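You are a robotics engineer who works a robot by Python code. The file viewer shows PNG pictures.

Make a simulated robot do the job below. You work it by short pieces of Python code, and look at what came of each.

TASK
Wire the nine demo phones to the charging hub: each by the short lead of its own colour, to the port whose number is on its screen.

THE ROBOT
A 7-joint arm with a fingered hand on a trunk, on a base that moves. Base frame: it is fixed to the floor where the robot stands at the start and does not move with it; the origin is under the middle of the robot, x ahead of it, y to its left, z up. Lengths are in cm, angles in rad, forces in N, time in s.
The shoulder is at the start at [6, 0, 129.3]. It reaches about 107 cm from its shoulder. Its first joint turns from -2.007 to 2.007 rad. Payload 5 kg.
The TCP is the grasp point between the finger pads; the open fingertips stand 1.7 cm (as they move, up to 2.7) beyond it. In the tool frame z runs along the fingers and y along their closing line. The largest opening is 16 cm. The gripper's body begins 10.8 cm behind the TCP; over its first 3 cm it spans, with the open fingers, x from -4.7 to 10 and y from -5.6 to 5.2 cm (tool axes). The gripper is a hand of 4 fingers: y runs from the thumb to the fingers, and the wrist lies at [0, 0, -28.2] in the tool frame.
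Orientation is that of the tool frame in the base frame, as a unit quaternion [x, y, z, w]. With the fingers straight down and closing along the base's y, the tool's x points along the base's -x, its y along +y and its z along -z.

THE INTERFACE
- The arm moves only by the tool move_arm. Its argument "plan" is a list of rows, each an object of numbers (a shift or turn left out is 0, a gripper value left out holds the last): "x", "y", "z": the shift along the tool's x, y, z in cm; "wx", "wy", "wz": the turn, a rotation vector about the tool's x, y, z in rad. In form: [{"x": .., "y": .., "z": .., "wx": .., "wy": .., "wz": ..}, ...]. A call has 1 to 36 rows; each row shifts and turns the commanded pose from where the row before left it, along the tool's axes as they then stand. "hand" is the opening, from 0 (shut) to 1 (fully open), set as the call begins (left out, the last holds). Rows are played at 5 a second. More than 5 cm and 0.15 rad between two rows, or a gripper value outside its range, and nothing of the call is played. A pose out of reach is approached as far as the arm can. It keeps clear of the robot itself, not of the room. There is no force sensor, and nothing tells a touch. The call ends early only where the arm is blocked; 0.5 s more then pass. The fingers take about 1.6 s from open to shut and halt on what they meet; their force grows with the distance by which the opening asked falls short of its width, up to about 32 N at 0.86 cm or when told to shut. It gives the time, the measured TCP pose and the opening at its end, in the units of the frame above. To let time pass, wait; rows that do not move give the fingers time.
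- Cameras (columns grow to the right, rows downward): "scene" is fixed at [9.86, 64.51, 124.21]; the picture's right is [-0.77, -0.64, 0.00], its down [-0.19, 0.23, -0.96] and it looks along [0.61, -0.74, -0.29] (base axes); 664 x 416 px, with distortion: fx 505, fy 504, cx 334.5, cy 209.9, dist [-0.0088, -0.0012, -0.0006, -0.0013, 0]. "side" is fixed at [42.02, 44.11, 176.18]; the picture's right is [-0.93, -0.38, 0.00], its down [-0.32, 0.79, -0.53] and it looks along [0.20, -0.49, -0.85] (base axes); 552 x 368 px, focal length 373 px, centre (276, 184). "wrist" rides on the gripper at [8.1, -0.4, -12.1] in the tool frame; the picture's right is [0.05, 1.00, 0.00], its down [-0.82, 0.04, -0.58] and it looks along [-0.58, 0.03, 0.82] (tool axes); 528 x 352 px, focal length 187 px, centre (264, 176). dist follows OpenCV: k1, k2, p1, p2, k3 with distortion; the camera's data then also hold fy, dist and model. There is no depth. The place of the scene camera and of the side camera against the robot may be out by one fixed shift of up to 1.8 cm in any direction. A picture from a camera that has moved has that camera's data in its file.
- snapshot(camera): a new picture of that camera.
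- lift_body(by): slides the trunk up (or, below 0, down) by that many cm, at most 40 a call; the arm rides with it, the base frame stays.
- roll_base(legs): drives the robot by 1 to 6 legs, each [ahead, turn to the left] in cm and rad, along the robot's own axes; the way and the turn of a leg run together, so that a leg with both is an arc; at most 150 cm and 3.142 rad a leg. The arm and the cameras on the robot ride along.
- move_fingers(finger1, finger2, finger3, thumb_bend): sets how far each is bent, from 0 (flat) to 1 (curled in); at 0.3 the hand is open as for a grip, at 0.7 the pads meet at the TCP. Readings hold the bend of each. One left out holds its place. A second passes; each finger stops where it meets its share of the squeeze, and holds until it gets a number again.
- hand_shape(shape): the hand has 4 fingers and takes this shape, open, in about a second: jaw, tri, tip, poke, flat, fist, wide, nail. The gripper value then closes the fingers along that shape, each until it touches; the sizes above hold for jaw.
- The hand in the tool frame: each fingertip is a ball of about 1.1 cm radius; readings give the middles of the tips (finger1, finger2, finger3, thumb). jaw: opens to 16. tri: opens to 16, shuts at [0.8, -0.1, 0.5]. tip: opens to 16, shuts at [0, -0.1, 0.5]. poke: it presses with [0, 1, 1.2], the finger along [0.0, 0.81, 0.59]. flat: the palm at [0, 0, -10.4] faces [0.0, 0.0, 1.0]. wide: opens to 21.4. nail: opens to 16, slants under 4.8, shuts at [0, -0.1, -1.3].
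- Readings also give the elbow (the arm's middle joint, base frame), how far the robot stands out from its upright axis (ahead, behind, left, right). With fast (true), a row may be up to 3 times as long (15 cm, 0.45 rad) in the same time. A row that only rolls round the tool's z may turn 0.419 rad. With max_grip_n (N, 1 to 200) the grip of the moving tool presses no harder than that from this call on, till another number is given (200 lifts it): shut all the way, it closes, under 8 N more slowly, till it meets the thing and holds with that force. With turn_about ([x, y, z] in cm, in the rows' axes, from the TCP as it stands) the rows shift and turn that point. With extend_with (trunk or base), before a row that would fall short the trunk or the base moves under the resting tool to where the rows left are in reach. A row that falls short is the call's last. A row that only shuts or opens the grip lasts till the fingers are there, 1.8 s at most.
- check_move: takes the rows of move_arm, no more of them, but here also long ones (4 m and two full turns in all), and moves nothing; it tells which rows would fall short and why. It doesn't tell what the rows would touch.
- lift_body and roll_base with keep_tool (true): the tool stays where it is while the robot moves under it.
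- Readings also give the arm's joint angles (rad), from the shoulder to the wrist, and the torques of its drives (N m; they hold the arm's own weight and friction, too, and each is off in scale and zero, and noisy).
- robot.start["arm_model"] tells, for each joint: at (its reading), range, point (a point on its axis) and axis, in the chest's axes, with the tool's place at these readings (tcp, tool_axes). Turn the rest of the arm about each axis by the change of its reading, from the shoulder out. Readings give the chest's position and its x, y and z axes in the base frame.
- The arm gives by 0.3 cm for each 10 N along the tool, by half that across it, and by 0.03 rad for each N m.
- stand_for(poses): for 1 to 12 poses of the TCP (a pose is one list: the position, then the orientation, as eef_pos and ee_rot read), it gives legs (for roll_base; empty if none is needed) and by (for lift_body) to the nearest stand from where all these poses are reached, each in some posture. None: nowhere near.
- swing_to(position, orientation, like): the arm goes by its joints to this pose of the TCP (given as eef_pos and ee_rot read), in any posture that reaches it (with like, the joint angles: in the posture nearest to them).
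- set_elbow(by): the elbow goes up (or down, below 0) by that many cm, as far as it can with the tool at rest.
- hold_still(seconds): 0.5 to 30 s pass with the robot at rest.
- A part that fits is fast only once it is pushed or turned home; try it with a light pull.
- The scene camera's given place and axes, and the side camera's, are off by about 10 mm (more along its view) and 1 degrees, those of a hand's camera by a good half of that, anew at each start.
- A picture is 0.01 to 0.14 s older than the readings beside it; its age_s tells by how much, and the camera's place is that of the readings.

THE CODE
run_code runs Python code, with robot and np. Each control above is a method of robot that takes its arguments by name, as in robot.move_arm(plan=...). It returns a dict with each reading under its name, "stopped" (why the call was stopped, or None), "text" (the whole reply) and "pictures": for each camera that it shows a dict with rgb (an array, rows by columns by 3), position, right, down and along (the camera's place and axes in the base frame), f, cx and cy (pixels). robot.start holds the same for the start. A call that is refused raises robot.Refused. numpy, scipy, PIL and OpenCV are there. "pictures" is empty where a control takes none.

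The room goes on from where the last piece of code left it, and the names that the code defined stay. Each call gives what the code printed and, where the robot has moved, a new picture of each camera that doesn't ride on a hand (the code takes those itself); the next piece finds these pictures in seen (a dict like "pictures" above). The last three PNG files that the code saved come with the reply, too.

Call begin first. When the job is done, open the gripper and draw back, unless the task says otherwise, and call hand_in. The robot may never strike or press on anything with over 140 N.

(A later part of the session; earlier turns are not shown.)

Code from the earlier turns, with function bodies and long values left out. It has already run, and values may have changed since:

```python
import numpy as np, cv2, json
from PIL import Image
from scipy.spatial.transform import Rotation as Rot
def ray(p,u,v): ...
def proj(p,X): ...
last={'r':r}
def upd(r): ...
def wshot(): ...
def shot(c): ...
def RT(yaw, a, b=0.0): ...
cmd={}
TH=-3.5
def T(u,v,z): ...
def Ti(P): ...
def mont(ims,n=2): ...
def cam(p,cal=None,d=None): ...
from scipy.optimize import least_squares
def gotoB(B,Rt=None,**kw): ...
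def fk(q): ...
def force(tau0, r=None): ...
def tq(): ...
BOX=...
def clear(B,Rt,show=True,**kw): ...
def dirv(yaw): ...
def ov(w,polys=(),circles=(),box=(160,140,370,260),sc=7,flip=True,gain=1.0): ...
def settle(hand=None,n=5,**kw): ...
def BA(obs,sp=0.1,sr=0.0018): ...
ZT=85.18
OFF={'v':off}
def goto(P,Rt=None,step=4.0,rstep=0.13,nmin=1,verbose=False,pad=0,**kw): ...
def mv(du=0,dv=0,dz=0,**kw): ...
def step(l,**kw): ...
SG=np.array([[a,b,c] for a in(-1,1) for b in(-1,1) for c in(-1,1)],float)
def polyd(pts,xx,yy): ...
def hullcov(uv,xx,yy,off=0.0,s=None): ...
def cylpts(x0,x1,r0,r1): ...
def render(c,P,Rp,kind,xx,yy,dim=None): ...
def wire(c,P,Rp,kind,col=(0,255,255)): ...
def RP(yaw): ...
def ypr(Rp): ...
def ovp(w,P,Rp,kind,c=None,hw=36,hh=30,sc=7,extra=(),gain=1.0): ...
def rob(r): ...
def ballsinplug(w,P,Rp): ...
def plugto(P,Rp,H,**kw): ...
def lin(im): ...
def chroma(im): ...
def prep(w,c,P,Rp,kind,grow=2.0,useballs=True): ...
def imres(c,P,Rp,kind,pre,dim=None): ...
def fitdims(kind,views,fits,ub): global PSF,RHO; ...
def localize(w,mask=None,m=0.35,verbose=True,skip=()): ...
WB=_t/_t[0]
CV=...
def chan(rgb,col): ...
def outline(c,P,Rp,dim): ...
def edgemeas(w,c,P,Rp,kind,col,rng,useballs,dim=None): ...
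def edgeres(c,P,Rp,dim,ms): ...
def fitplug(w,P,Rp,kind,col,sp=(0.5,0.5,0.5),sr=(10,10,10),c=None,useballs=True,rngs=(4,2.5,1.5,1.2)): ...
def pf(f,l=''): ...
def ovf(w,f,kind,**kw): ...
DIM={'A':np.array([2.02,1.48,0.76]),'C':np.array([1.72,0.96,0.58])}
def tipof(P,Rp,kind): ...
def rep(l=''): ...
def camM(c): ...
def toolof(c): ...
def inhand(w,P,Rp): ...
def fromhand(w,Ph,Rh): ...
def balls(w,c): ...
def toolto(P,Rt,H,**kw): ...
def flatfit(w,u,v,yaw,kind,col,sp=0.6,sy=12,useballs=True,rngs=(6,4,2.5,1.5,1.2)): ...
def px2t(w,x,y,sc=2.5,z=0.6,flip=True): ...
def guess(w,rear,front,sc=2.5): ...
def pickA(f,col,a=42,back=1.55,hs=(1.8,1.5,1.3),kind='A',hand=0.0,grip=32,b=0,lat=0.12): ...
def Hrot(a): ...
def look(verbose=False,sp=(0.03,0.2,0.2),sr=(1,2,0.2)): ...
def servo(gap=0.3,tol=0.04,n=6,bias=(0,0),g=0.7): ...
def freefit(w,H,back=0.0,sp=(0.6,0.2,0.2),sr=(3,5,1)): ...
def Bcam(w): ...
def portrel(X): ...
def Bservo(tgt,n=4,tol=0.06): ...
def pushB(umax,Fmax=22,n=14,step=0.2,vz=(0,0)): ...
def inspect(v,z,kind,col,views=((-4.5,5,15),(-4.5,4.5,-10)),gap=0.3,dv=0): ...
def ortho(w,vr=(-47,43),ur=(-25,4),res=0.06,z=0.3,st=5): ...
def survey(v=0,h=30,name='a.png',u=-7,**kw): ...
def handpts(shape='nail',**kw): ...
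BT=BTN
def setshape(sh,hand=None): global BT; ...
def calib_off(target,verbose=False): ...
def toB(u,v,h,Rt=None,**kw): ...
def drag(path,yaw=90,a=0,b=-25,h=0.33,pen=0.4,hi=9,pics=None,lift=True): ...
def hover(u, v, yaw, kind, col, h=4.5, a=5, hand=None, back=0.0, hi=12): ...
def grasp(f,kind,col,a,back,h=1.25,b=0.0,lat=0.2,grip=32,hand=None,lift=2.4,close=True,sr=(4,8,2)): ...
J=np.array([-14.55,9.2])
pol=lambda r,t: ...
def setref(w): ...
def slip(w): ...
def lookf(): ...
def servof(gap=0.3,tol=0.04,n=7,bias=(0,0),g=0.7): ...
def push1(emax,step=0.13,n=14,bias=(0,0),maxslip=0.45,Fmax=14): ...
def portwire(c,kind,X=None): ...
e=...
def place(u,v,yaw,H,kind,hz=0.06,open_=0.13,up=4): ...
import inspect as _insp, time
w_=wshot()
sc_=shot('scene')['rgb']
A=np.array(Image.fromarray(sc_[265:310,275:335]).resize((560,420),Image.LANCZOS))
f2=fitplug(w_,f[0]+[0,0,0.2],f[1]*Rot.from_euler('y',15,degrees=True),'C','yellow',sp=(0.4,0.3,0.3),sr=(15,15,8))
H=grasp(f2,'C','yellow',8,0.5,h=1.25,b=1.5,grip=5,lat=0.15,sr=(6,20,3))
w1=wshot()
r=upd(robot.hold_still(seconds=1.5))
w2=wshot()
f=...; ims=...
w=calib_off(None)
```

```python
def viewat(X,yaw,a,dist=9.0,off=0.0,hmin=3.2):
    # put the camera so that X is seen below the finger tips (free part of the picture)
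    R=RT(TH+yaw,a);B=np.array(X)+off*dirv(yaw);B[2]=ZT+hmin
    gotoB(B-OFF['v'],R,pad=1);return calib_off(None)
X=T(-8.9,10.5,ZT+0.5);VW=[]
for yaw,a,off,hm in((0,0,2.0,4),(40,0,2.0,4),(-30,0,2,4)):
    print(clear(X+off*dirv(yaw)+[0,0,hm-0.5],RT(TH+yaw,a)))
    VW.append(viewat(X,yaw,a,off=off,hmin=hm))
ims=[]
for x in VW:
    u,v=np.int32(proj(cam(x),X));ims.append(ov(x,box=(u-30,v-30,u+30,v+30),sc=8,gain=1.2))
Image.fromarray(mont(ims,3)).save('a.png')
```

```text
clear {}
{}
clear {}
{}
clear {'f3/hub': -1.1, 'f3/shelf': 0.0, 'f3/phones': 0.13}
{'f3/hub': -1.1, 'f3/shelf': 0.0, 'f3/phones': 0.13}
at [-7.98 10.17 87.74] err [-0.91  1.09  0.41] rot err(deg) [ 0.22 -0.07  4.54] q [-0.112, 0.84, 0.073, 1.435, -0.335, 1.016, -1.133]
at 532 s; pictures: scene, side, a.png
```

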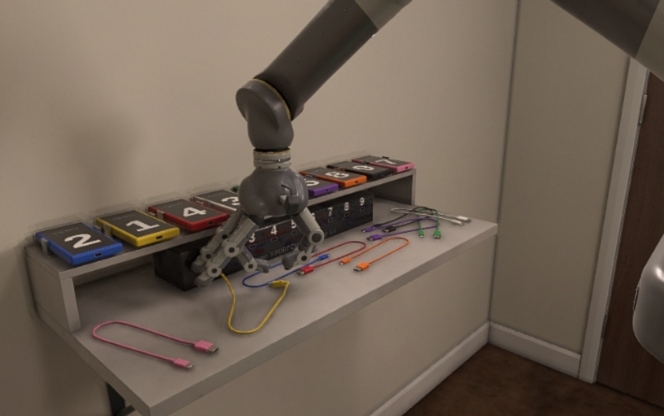

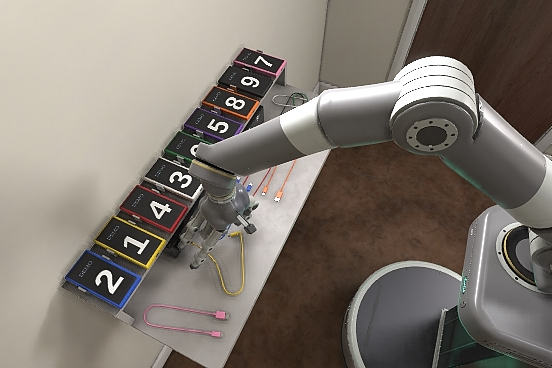

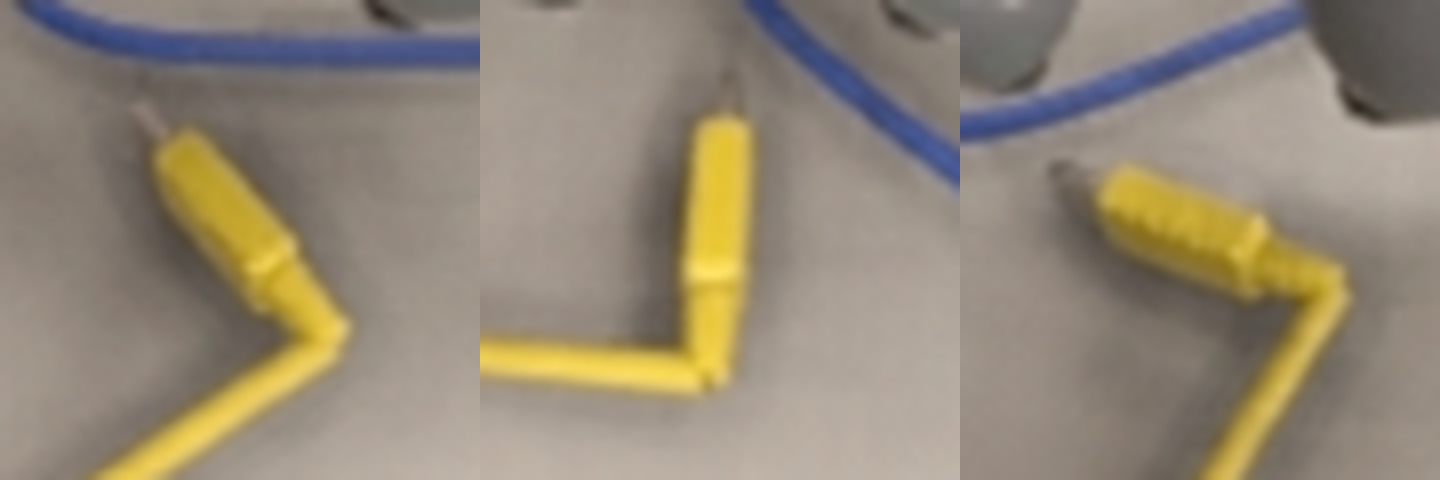

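```python
OFF['v']=np.zeros(3)
_goto0=goto
toB(-12,10,6,RT(TH,0),pad=1);w=calib_off(None);print(OFF)
HS=dict(shape='nail',kw={})
def clearmin(P,R):
    L=handpts(shape=HS['shape'],**HS['kw']);Q=Ti(np.array(P)+R.apply(np.array([l[1] for l in L])));rr=np.array([l[2] for l in L]);best=(9,'')
    for bn,b in BOX.items():
        lo=np.array(b[0::2]);hi=np.array(b[1::2])
        d=np.linalg.norm(np.maximum(0,np.maximum(lo-Q,Q-hi)),axis=1)-rr
        for l,dd in zip(L,d):
            if l[0] in('thumb','f2'): dd+=0.9 if bn=='table' else 0.45
            if dd<best[0]: best=(dd,l[0]+'/'+bn)
    return best
def goto(P,Rt=None,check=True,**kw):
    if Rt is None: Rt=cmd['R']
    if check:
        P0,R0=cmd['P']+OFF['v'],cmd['R'];P1=np.array(P,float)+OFF['v'];rv=(R0.inv()*Rt).as_rotvec()
        n=int(max(1,np.linalg.norm(P1-P0)/2,np.linalg.norm(rv)/0.12));d0=clearmin(P0,R0)[0]
        for t in np.arange(1,n+1)/n:
            d,k=clearmin(P0+(P1-P0)*t,R0*Rot.from_rotvec(rv*t))
            if d<min(-0.15,d0-0.02): raise RuntimeError('would touch %s %.2f at t=%.2f'%(k,d,t))
    return _goto0(P,Rt,**kw)
_setshape0=setshape
def setshape(sh,hand=None):
    r=_setshape0(sh,hand);HS['shape']=sh;HS['kw']={};return r
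def fitmulti(ws,P,Rp,kind,col,sp=(0.5,0.5,0.5),sr=(15,15,15),rngs=(5,3,2,1.2),useballs=True):
    cs=[cam(x) for x in ws];P0,R0=np.array(P,float),Rp;x=np.zeros(6);sig=np.concatenate([sp,np.radians(sr)])
    get=lambda x:(P0+R0.apply(x[:3]),R0*Rot.from_rotvec(x[3:]))
    for rng in rngs:
        M=[edgemeas(w_,c,*get(x),kind,col,rng,useballs) for w_,c in zip(ws,cs)]
        res=lambda x:np.concatenate([edgeres(c,*get(x),DIM[kind],ms) for c,ms in zip(cs,M) if len(ms)])
        x=least_squares(lambda y:np.concatenate([rob(res(y*sig)/0.3)*0.5,y]),x/sig).x*sig
    e=res(x);P,R=get(x)
    return [(P,R,dict(rms=round(float(np.sqrt((e**2).mean())),2),n=len(ms),ms=ms,dx=np.concatenate([x[:3],np.degrees(x[3:])]))) for ms in M]
fs=fitmulti(VW,X,RP(38)*Rot.from_euler('x',90,degrees=True),'C','yellow');pf(fs[0])
Image.fromarray(mont([ovf(x,f,'C') for x,f in zip(VW,fs)],3)).save('a.png')
```

```text
{'v': array([-0.07,  0.15,  0.5 ])}
 [-9.01 10.5  86.59] [ 37.04 -30.02  77.93] rms 0.53 n 29 dx [ -0.09   0.91  -0.07 -11.54   2.23 -30.01]
at 534 s; pictures: scene, side, a.png
```

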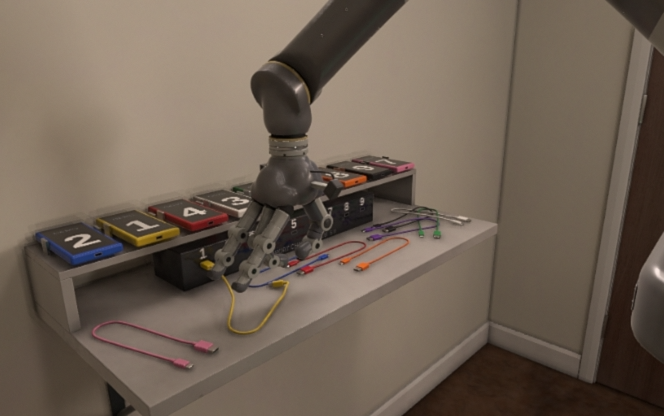

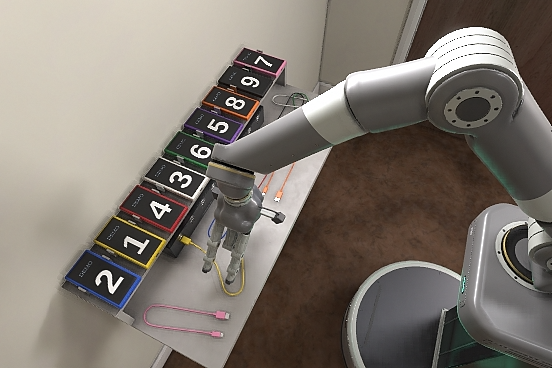

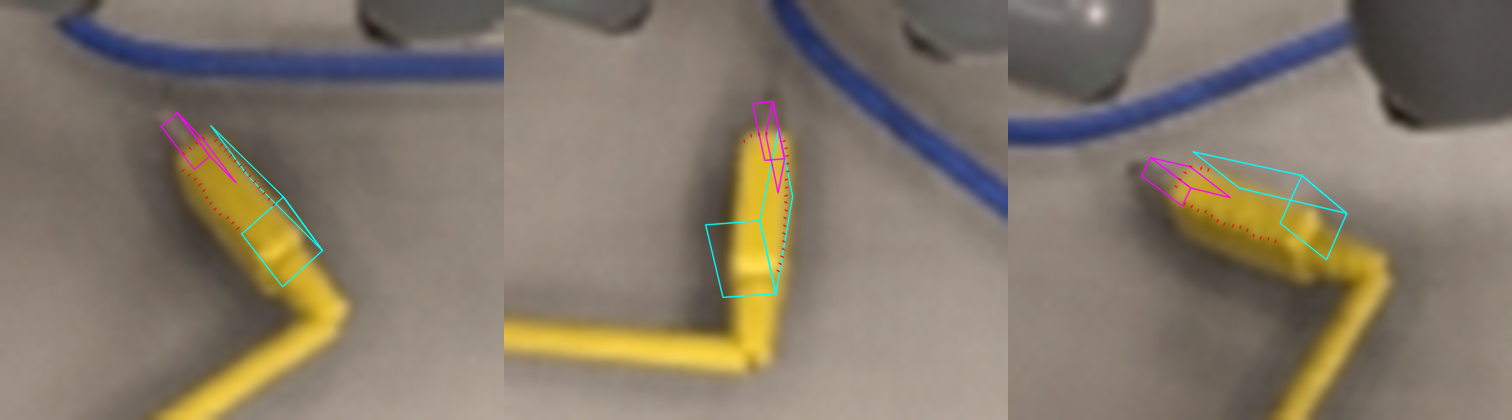

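```python
def tri(cs,uvs):
    A=np.zeros((3,3));b=np.zeros(3)
    for c,uv in zip(cs,uvs):
        d=ray(c,uv);d=d/np.linalg.norm(d);M=np.eye(3)-np.outer(d,d);A+=M;b+=M@c['position']
    X=np.linalg.solve(A,b);return X,[np.round(proj(c,X)-uv,2) for c,uv in zip(cs,uvs)]
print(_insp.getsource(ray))
cs=[cam(x) for x in VW]
def un(x,p):
    u,v=np.int32(proj(cam(x),X));return np.array([u+30-p[0]/8,v+30-p[1]/8])
J,e=tri(cs,[un(x,p) for x,p in zip(VW,((335,330),(228,375),(370,288)))]);print(Ti(J)-[0,0,ZT],e)
N,e=tri(cs,[un(x,p) for x,p in zip(VW,((175,140),(243,120),(158,180)))]);print(Ti(N)-[0,0,ZT],e)
fs=fitmulti(VW,T(-8.7,10.7,ZT+0.5),RP(36)*Rot.from_euler('x',90,degrees=True),'C','yellow',sp=(0.3,0.15,0.3),sr=(5,5,5));pf(fs[0])
Image.fromarray(mont([ovf(x,f,'C') for x,f in zip(VW,fs)],3)).save('a.png')
```

```text
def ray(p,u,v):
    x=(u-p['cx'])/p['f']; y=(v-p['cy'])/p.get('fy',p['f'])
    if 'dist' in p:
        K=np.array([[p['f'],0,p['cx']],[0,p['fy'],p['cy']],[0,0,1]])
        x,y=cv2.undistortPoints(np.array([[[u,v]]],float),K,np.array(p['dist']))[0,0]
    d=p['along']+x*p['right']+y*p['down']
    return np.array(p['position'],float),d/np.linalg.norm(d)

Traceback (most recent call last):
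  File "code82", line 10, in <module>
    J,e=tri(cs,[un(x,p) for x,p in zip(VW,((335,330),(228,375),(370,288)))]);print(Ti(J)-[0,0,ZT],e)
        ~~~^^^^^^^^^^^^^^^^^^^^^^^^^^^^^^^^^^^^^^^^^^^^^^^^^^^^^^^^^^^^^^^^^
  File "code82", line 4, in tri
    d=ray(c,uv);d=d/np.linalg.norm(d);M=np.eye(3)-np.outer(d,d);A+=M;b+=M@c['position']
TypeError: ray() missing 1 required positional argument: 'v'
at 534 s; pictures: none, as the robot has not moved
```

```python
def tri(cs,uvs):
    A=np.zeros((3,3));b=np.zeros(3)
    for c,uv in zip(cs,uvs):
        o,d=ray(c,*uv);M=np.eye(3)-np.outer(d,d);A+=M;b+=M@o
    X=np.linalg.solve(A,b);return X,[np.round(proj(c,X)-uv,2) for c,uv in zip(cs,uvs)]
J,e=tri(cs,[un(x,p) for x,p in zip(VW,((335,330),(228,375),(370,288)))]);print(Ti(J)-[0,0,ZT],e)
N,e=tri(cs,[un(x,p) for x,p in zip(VW,((175,140),(243,120),(158,180)))]);print(Ti(N)-[0,0,ZT],e)
fs=fitmulti(VW,T(-8.7,10.7,ZT+0.5),RP(36)*Rot.from_euler('x',90,degrees=True),'C','yellow',sp=(0.3,0.15,0.3),sr=(5,5,5));pf(fs[0])
Image.fromarray(mont([ovf(x,f,'C') for x,f in zip(VW,fs)],3)).save('a.png')
```

```text
[-10.04   9.48   0.88] [array([ 0.45, -0.81]), array([-0.29,  0.13]), array([-0.07,  0.59])]
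[-8.18 11.13  1.13] [array([-0.28, -0.06]), array([ 0.29, -0.49]), array([0.54, 0.43])]
 [-8.78 10.59 85.76] [42.07 -4.78 91.16] rms 0.33 n 38 dx [-0.13  0.08  0.04  0.91  6.02 -4.84]
at 534 s; pictures: a.png
```

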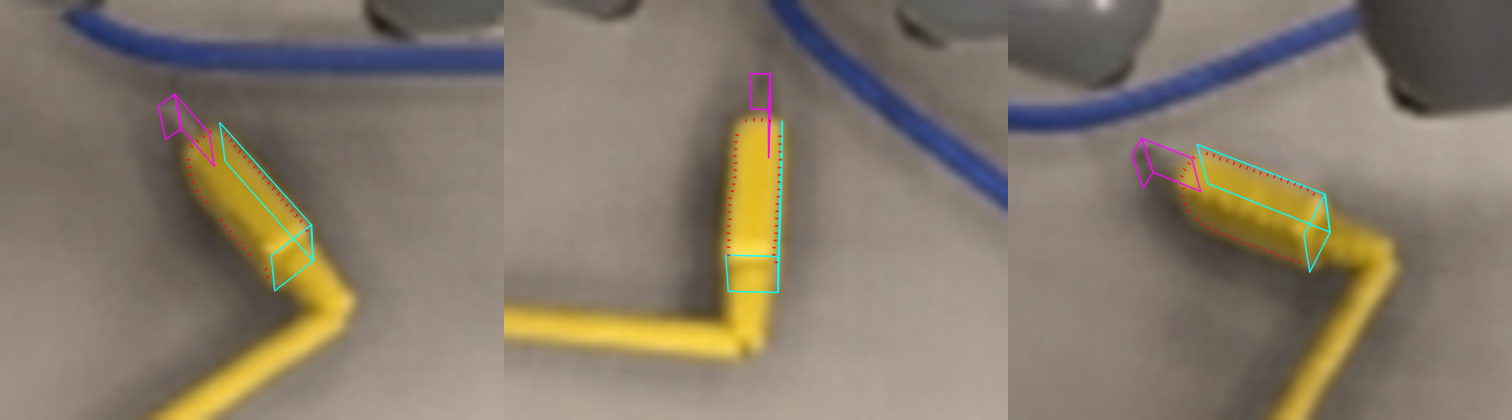

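```python
Pp=fs[0][0].copy();yw=42;Rk=RT(TH+yw,3,0)
r=settle(0.16);print(r['fingertips']);fy=r['fingertips'][1][1]+0.05
def Bfor(lat,h): 
    G=Pp+0.25*dirv(yw)+(lat-fy)*dirv(yw+90);G[2]=ZT+h;return G
gotoB(Bfor(1.55,4)-OFF['v'],Rk,pad=1);calib_off(None)
gotoB(Bfor(1.55,1.6)-OFF['v'],Rk,step=1,pad=1);ws=[calib_off(None)]
for lat in(1.0,0.6,0.2):
    gotoB(Bfor(lat,1.6)-OFF['v'],Rk,step=0.2,pad=1);ws.append(wshot())
gotoB(Bfor(0.7,2)-OFF['v'],Rk,step=0.5);gotoB(Bfor(fy,4.5)-OFF['v'],Rk,step=1,pad=1);ws.append(calib_off(None))
Image.fromarray(mont([ov(x,box=(215,115,315,205),sc=5,gain=1.2) for x in ws],3)).save('a.png')
```

```text
[[2.98, 12.49, -1.53], [-0.04, 2.3, -1.24], [-2.98, 12.49, -1.48], [-0.02, -2.53, -1.42]]
at 542 s; pictures: scene, side, a.png
```

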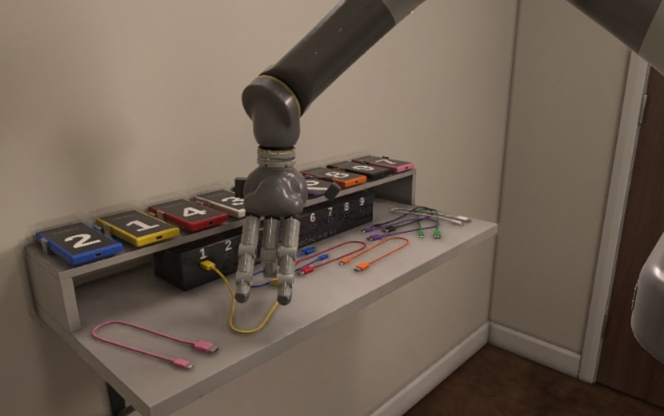

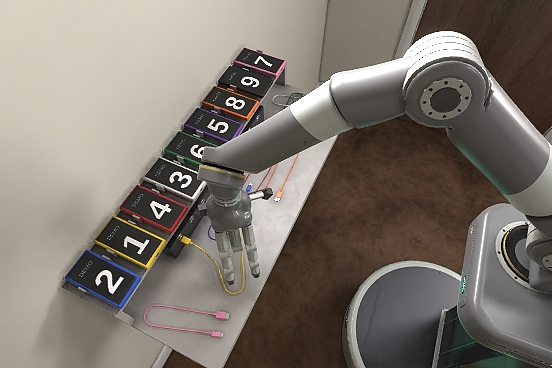

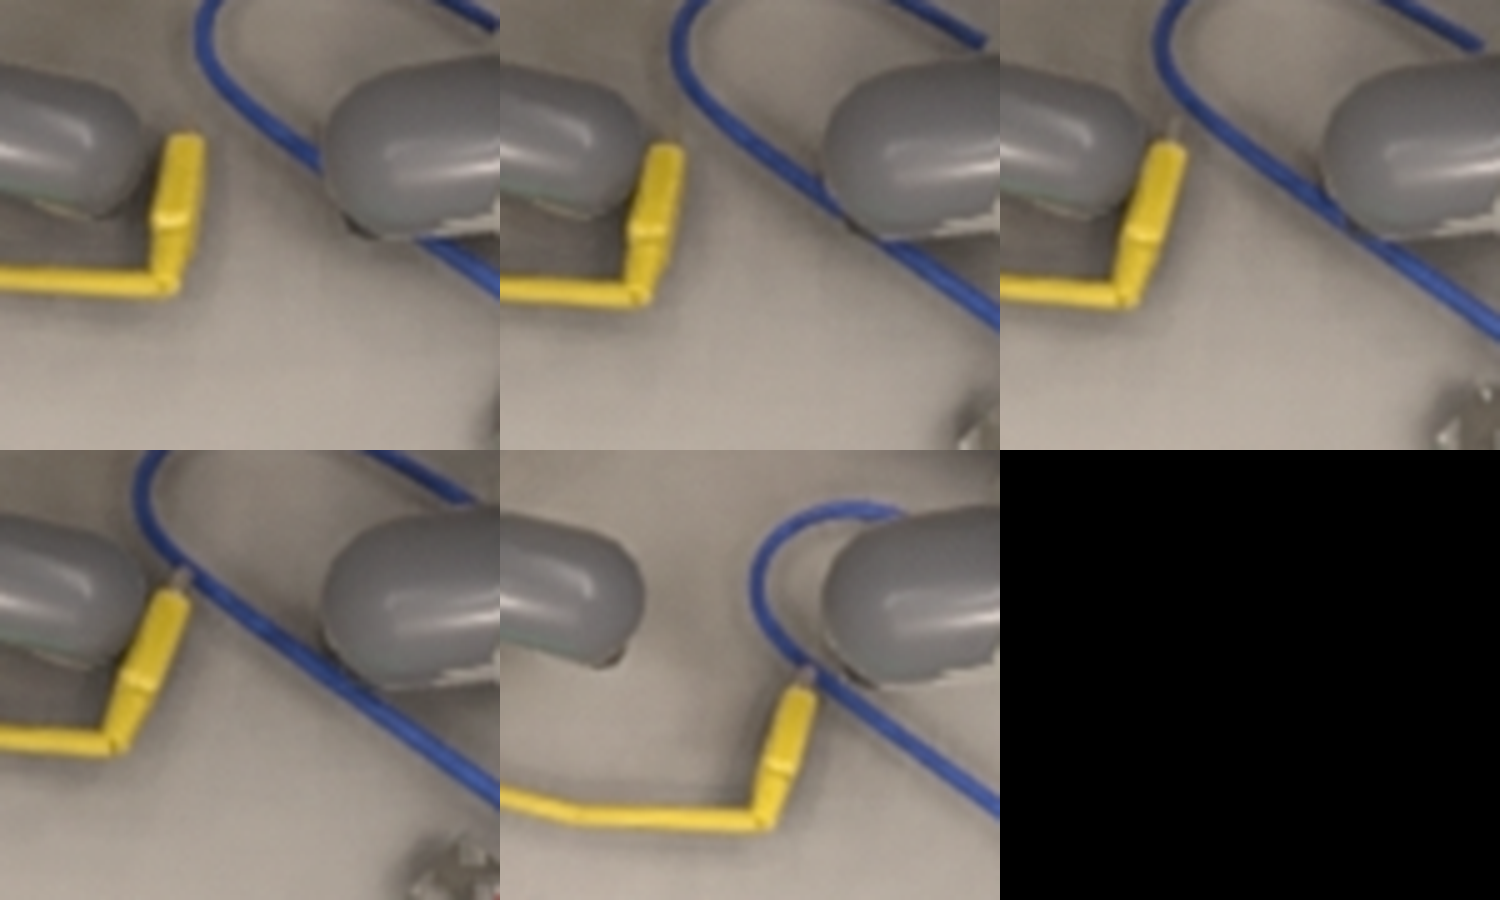

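```python
x=ws[-1]
g=fitplug(x,T(-8.5,10.2,ZT+0.58),RP(27)*Rot.from_euler('y',5,degrees=True)*Rot.from_euler('x',90,degrees=True),'C','yellow',sp=(0.5,0.03,0.5),sr=(1,10,1),rngs=(6,4,2.5,1.5));pf(g)
im0=ovf(x,g,'C');Pp=g[0];yw=ypr(g[1])[0]
toB(-12,10,14,RT(TH,0));setshape('poke',0.0);print(last['r']['fingertips'])
c0=Ti(Pp-0.1*dirv(yw)+0.15*dirv(yw+90))[:2];c1=Ti(Pp-0.1*dirv(yw)+1.4*dirv(yw+90))[:2];cm=(c0*0.6+c1*0.4)
pics=[];drag([tuple(c0),tuple(cm),tuple(c1)],yaw=yw,a=0,b=-20,h=1.0,pen=0.2,pics=pics,hi=6)
pics.append(calib_off(None))
ims=[im0]
for x in pics:
    u,v=np.int32(proj(cam(x),Pp));ims.append(ov(x,box=(u-36,v-30,u+36,v+30),sc=7,gain=1.2))
Image.fromarray(mont(ims,2)).save('a.png')
```

```text
[-8.21 10.1  85.74] [31.43 -4.99 91.61] rms 0.48 n 34 dx [ 0.22 -0.    0.22  1.23  4.41 -0.05]
[[3.03, 1.34, -3.97], [-0.08, 1.36, -3.85], [-3.03, 1.39, -3.91], [-0.03, 0.02, 0.4]]
thumb [-8.33 10.04  2.46] 11 F [  1.23   1.24 -10.05]
thumb [-9.13 11.44  1.8 ] 6 F [ 0.36 -0.53 -0.16]
at 557 s; pictures: scene, side, a.png
```

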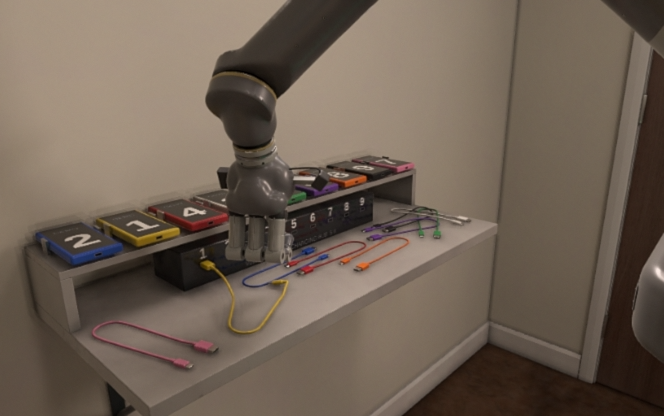

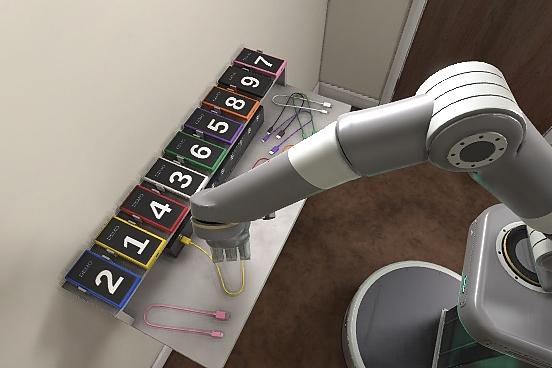

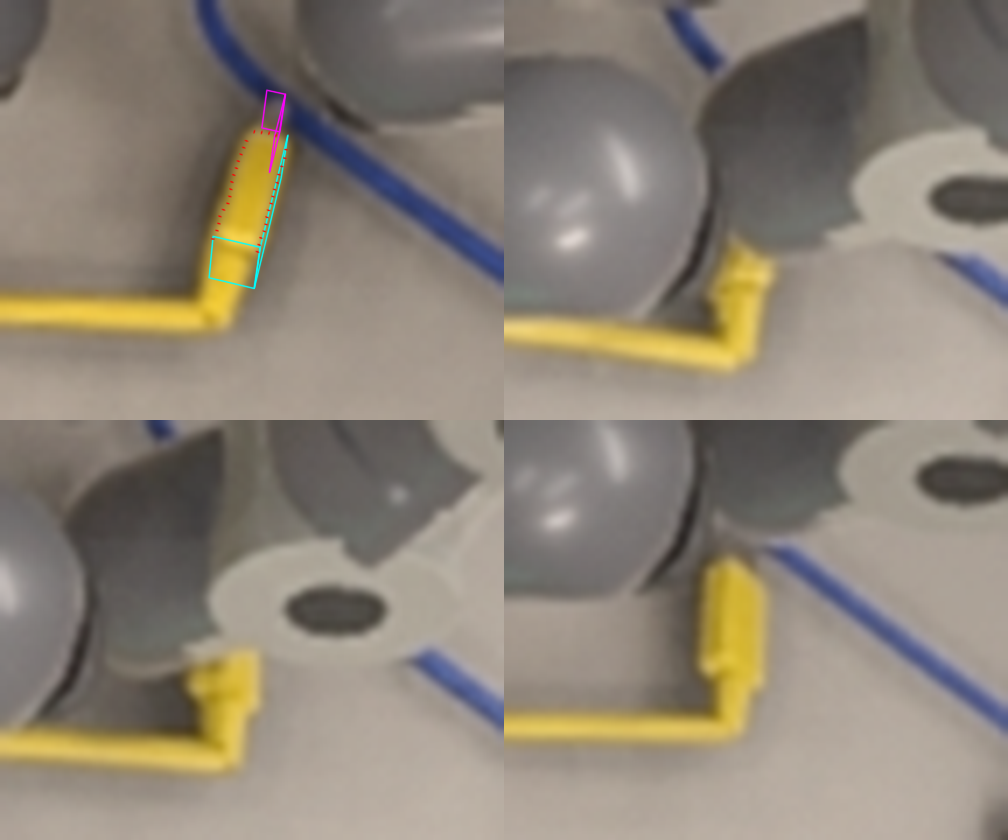

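```python
x=pics[-1]
g=fitplug(x,T(-8.4,10.5,ZT+0.58),RP(30)*Rot.from_euler('x',50,degrees=True),'C','yellow',sp=(0.4,0.2,0.2),sr=(15,5,8),rngs=(6,4,2.5,1.5));pf(g)
im0=ovf(x,g,'C');Pp=g[0];yw=ypr(g[1])[0]
c0=Ti(Pp-0.2*dirv(yw)+0.25*dirv(yw+90))[:2];c1=Ti(Pp-0.2*dirv(yw)+0.5*dirv(yw+90))[:2]
pics=[];drag([tuple(c0),tuple(c1)],yaw=yw,a=0,b=-20,h=0.58,pen=0.1,pics=pics,hi=6)
pics.append(calib_off(None))
ims=[im0]
for x in pics:
    u,v=np.int32(proj(cam(x),Pp));ims.append(ov(x,box=(u-36,v-30,u+36,v+30),sc=7,gain=1.2))
Image.fromarray(mont(ims,2)).save('a.png')
```

```text
[-8.43 10.31 85.79] [34.15 -1.81 45.28] rms 0.13 n 33 dx [-0.12 -0.08  0.13 -4.78  4.28  1.46]
thumb [-8.7  10.37  2.03] 6 F [-2.12 -0.24 -1.81]
thumb [-8.69 10.34  1.99] 6 F [-3.18  0.38 -1.89]
at 565 s; pictures: scene, side, a.png
```

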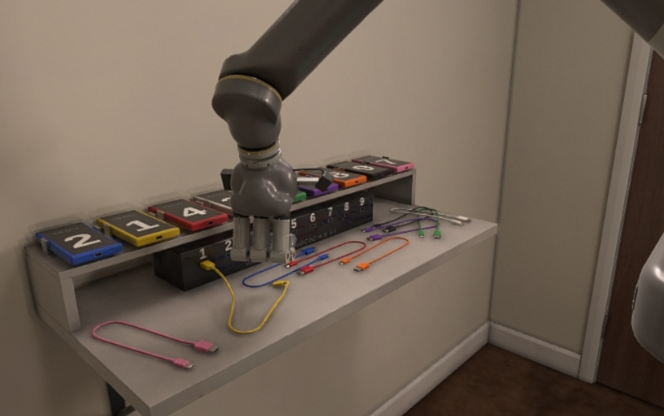

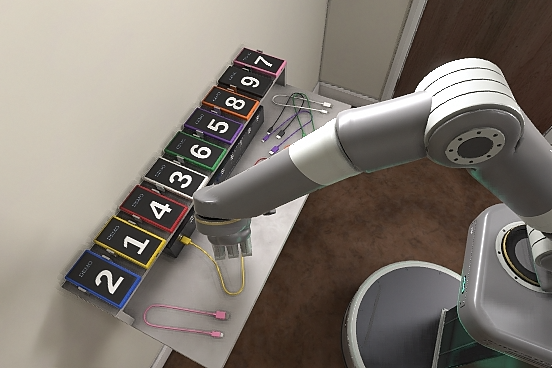

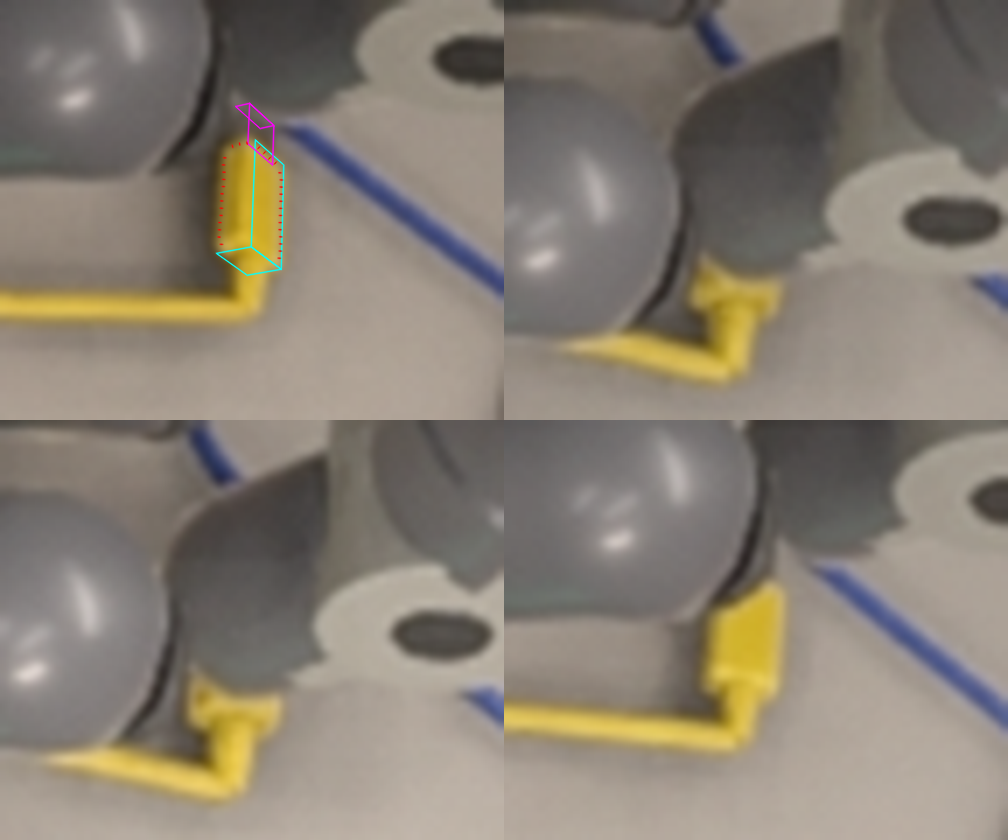

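```python
toB(-12,10,14,RT(TH+20,0));setshape('nail',0.12)
w,f=hover(-8.5,10.4,28,'C','yellow',h=4.5,a=5,back=-1.0)
f2=fitplug(w,f[0],f[1],'C','yellow',sp=(0.3,0.3,0.2),sr=(15,15,8));pf(f2)
Image.fromarray(np.hstack([ov(w,box=(205,130,325,215),sc=5)[:420],ovf(w,f,'C'),ovf(w,f2,'C')])).save('a.png')
```

```text
hover [-8.55 10.2  85.47] [32.92 -0.   -0.  ] rms 0.2 n 38 dx [-0.   -0.    0.   -0.    0.    0.23]
 [-8.6  10.17 85.6 ] [33.01 -3.15  0.23] rms 0.16 n 38 dx [-0.06  0.    0.13  0.23  3.15  0.09]
at 577 s; pictures: scene, side, a.png
```

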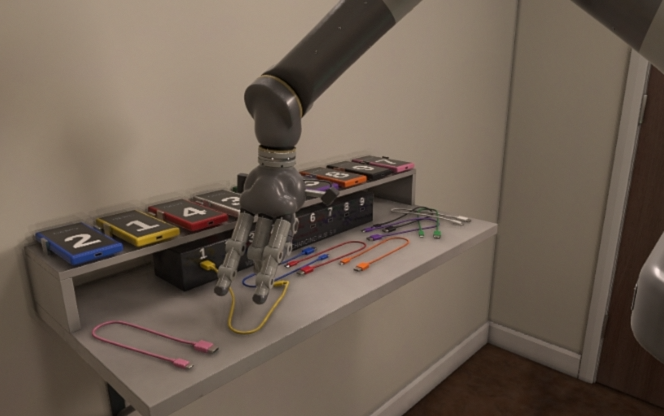

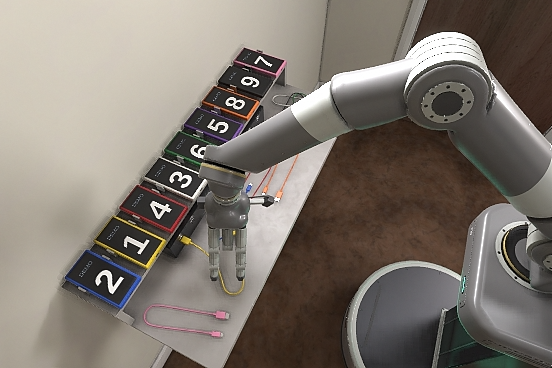

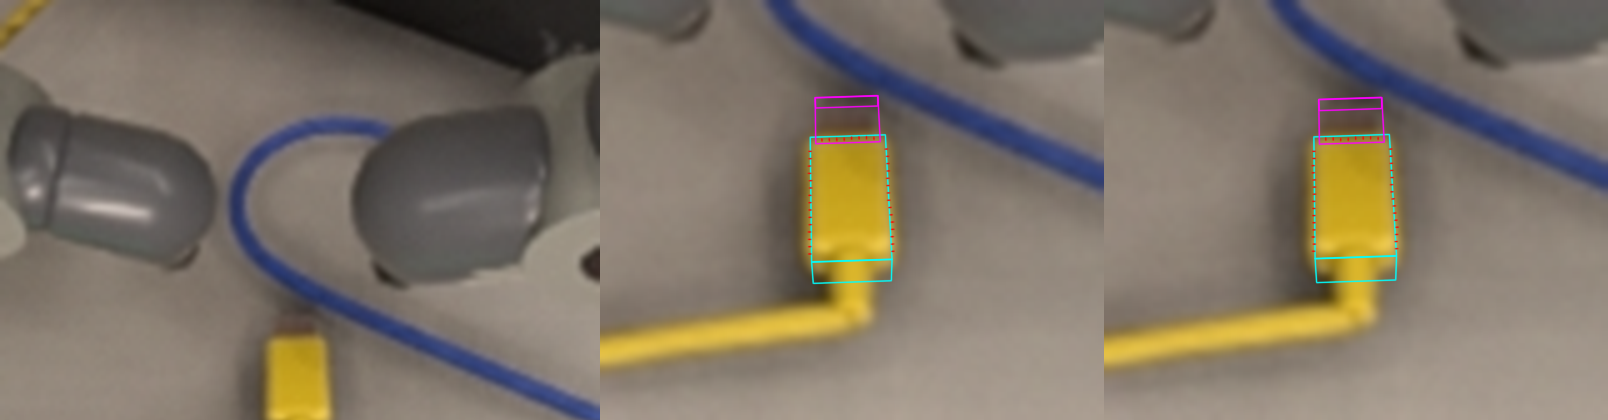

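```python
def Bc(w):
    p,R=toolof(cam(w));return p+R.apply(BT)
def tipsT(w):
    p,R=toolof(cam(w));return (Ti(p+R.apply(w['tips']))-[0,0,ZT]).round(2).tolist()
def crop(x,sc=7): return ov(x,box=(236,128,300,196),sc=sc,gain=1.2)
H=grasp(f,'C','yellow',8,0.45,h=1.1,b=1.0,grip=3,lat=0.15,close=False)
w0=wshot();localize(w0,verbose=False);print('tips',tipsT(w0));t0=tq()
r=settle(0.0,max_grip_n=3,n=8);w1=wshot();localize(w1,verbose=False);print(r['fingertips'],r['gripper_width'],force(t0),'tips',tipsT(w1))
mv(dz=2.4,step=0.8,pad=1);w2=wshot();localize(w2,verbose=False);print(last['r']['fingertips'])
ws=[w0,w1,w2]
for g_ in(6,10):
    r=settle(0.0,max_grip_n=g_);x=wshot();localize(x,verbose=False);ws.append(x);print(g_,r['fingertips'],r['gripper_width'])
Image.fromarray(mont([crop(x) for x in ws],3)).save('a.png')
```

```text
near [-8.58 10.19 85.47] [32.66 -0.   -0.01] rms 0.53 n 40 dx [-0.02  0.01  0.   -0.01  0.   -0.26]
open [-8.45 10.26 85.5 ] [32.67 -0.   -0.  ] rms 0.33 n 41 dx [ 0.14 -0.02  0.02 -0.    0.   -0.24]
  balls [[-0.24, 2.12, 0.8], [-0.29, -2.25, 0.93]] F [-0.09  0.32 -0.36] 2
tips [[-17.91, 19.02, 1.09], [-9.79, 11.91, 1.12], [-12.93, 22.22, 1.82], [-7.48, 8.2, 1.24]]
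[[2.94, 11.67, -0.82], [-0.02, 1.09, -1.15], [-2.94, 11.64, -0.81], [0.03, -1.63, -1.38]] 0.38 [ 2.02 -1.16 -3.23] tips [[-17.65, 18.46, 0.8], [-9.5, 11.1, 1.21], [-12.72, 21.56, 1.6], [-8.1, 8.76, 1.35]]
[[3.01, 11.12, -0.4], [-0.02, 1.09, -1.15], [-2.94, 11.64, -0.81], [0.03, -1.63, -1.38]]
6 [[3.06, 10.99, -0.26], [0.01, 1.1, -1.09], [-3.01, 11.04, -0.26], [0.03, -1.63, -1.38]] 0.32
10 [[2.98, 10.35, 0.12], [0.01, 1.1, -1.09], [-3.0, 10.69, -0.1], [0.03, -1.63, -1.38]] 0.19
at 589 s; pictures: scene, side, a.png
```

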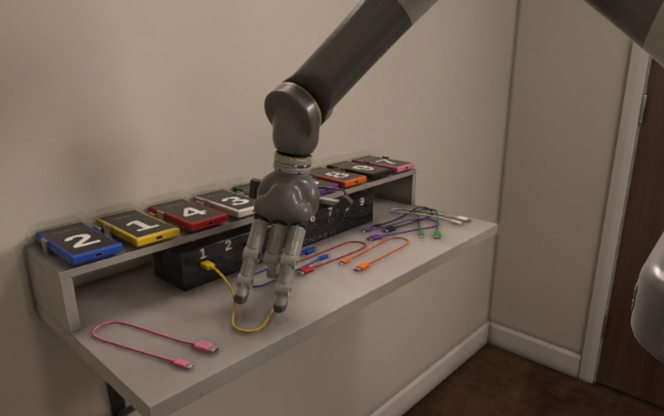

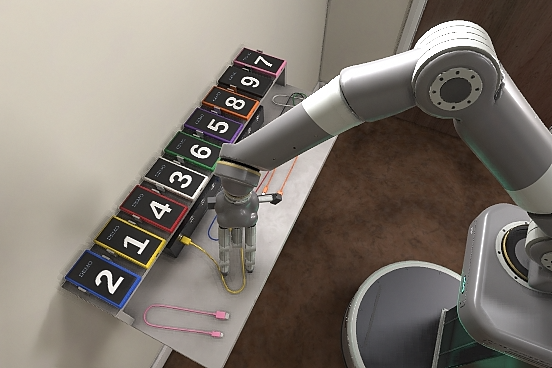

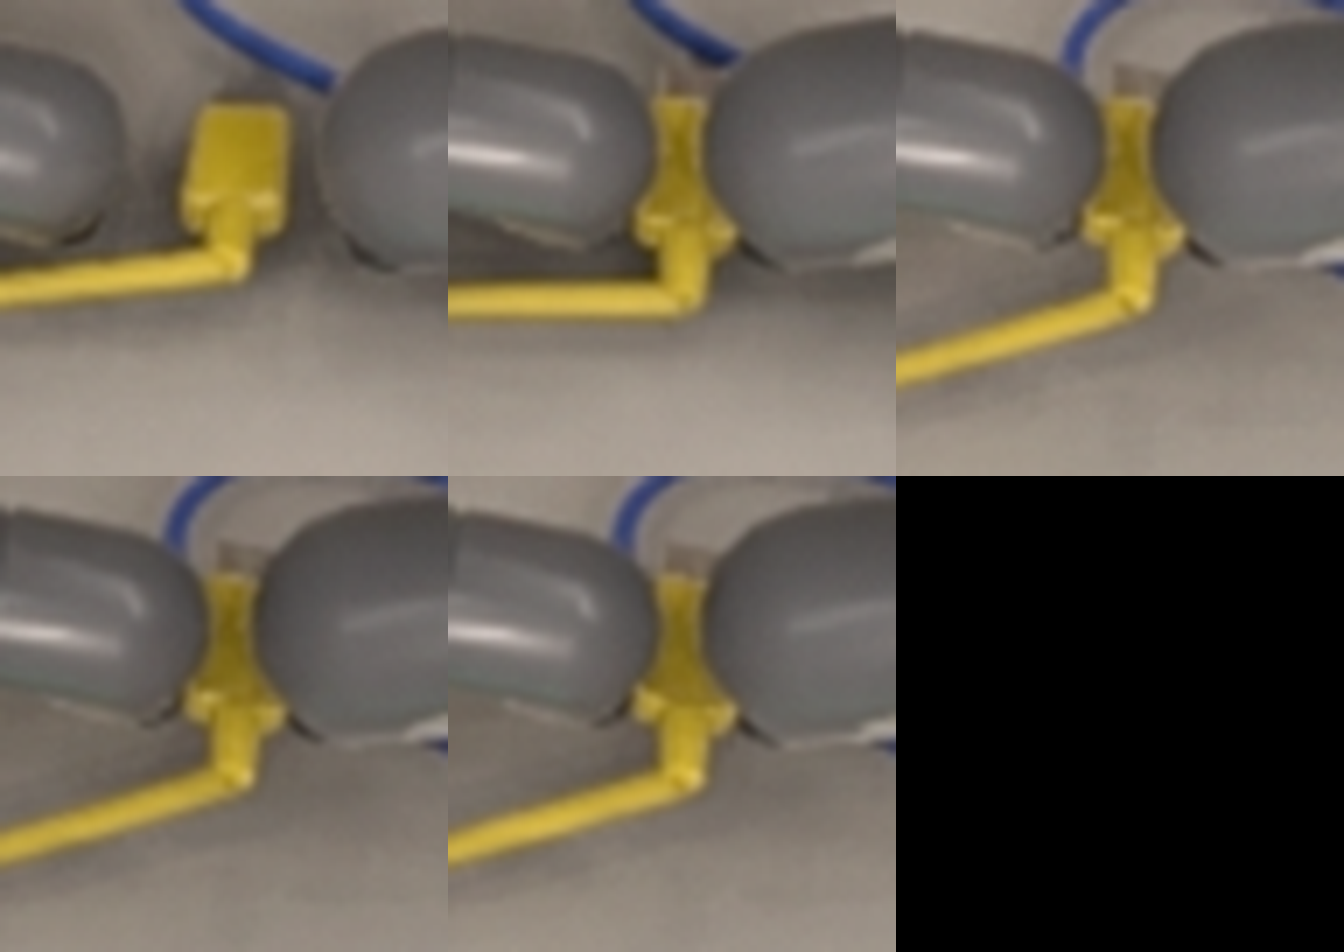

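```python
print(CV,WB)
def rbox(dim,r):
    d=np.array([[np.cos(a)*np.cos(b),np.sin(a)*np.cos(b),np.sin(b)] for a in np.arange(8)*np.pi/4 for b in(-1.57,-.785,0,.785,1.57)])
    return (SG[:,None]*(np.array(dim)/2-r)+r*d[None]).reshape(-1,3)
Image.fromarray(mont([ov(x,box=(246,142,290,186),sc=12,gain=1.2) for x in ws[:3]+ws[4:]],4)).save('a.png')
def frac(rgb,col):
    l=lin(rgb.astype(np.float32))/WB
    return chan(rgb,col)/(l.mean(2)+0.01)
Image.fromarray(mont([cv2.cvtColor(cv2.resize(np.clip(frac(x['rgb'],'yellow')[142:186,246:290][::-1,::-1]*160,0,255).astype(np.uint8),None,fx=12,fy=12,interpolation=cv2.INTER_CUBIC),cv2.COLOR_GRAY2RGB) for x in ws[:3]+ws[4:]],4)).save('b.png')
```

```text
{'yellow': (0.5, 0.5, -1), 'red': (1, -0.5, -0.5), 'blue': (-0.5, -0.5, 1), 'green': (-0.7, 1, -0.3), 'purple': (0.2, -1, 0.8), 'orange': (1, -0.3, -0.7), 'pink': (1, -0.9, -0.1)} [1.   0.83 0.69]
at 589 s; pictures: none, as the robot has not moved
```

```python
import os;print(os.getcwd(),os.listdir('.'),len(ws))
Image.fromarray(mont([ov(x,box=(246,142,290,186),sc=9,gain=1.2) for x in ws[:3]+ws[4:]],4)).save('z1.png')
Image.fromarray(mont([cv2.cvtColor(cv2.resize(np.ascontiguousarray(np.clip(frac(x['rgb'],'yellow')[142:186,246:290][::-1,::-1]*160,0,255).astype(np.uint8)),None,fx=9,fy=9,interpolation=cv2.INTER_CUBIC),cv2.COLOR_GRAY2RGB) for x in ws[:3]+ws[4:]],4)).save('z2.png')
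```

```text
/workdir/runs/start0 ['now.json', '.link', '.new', 'a.png', '.mark', 'c.png', '.shown', 'd.png', 'printed.txt', 'pics', 'b.png'] 5
at 589 s; pictures: z1.png, z2.png
```

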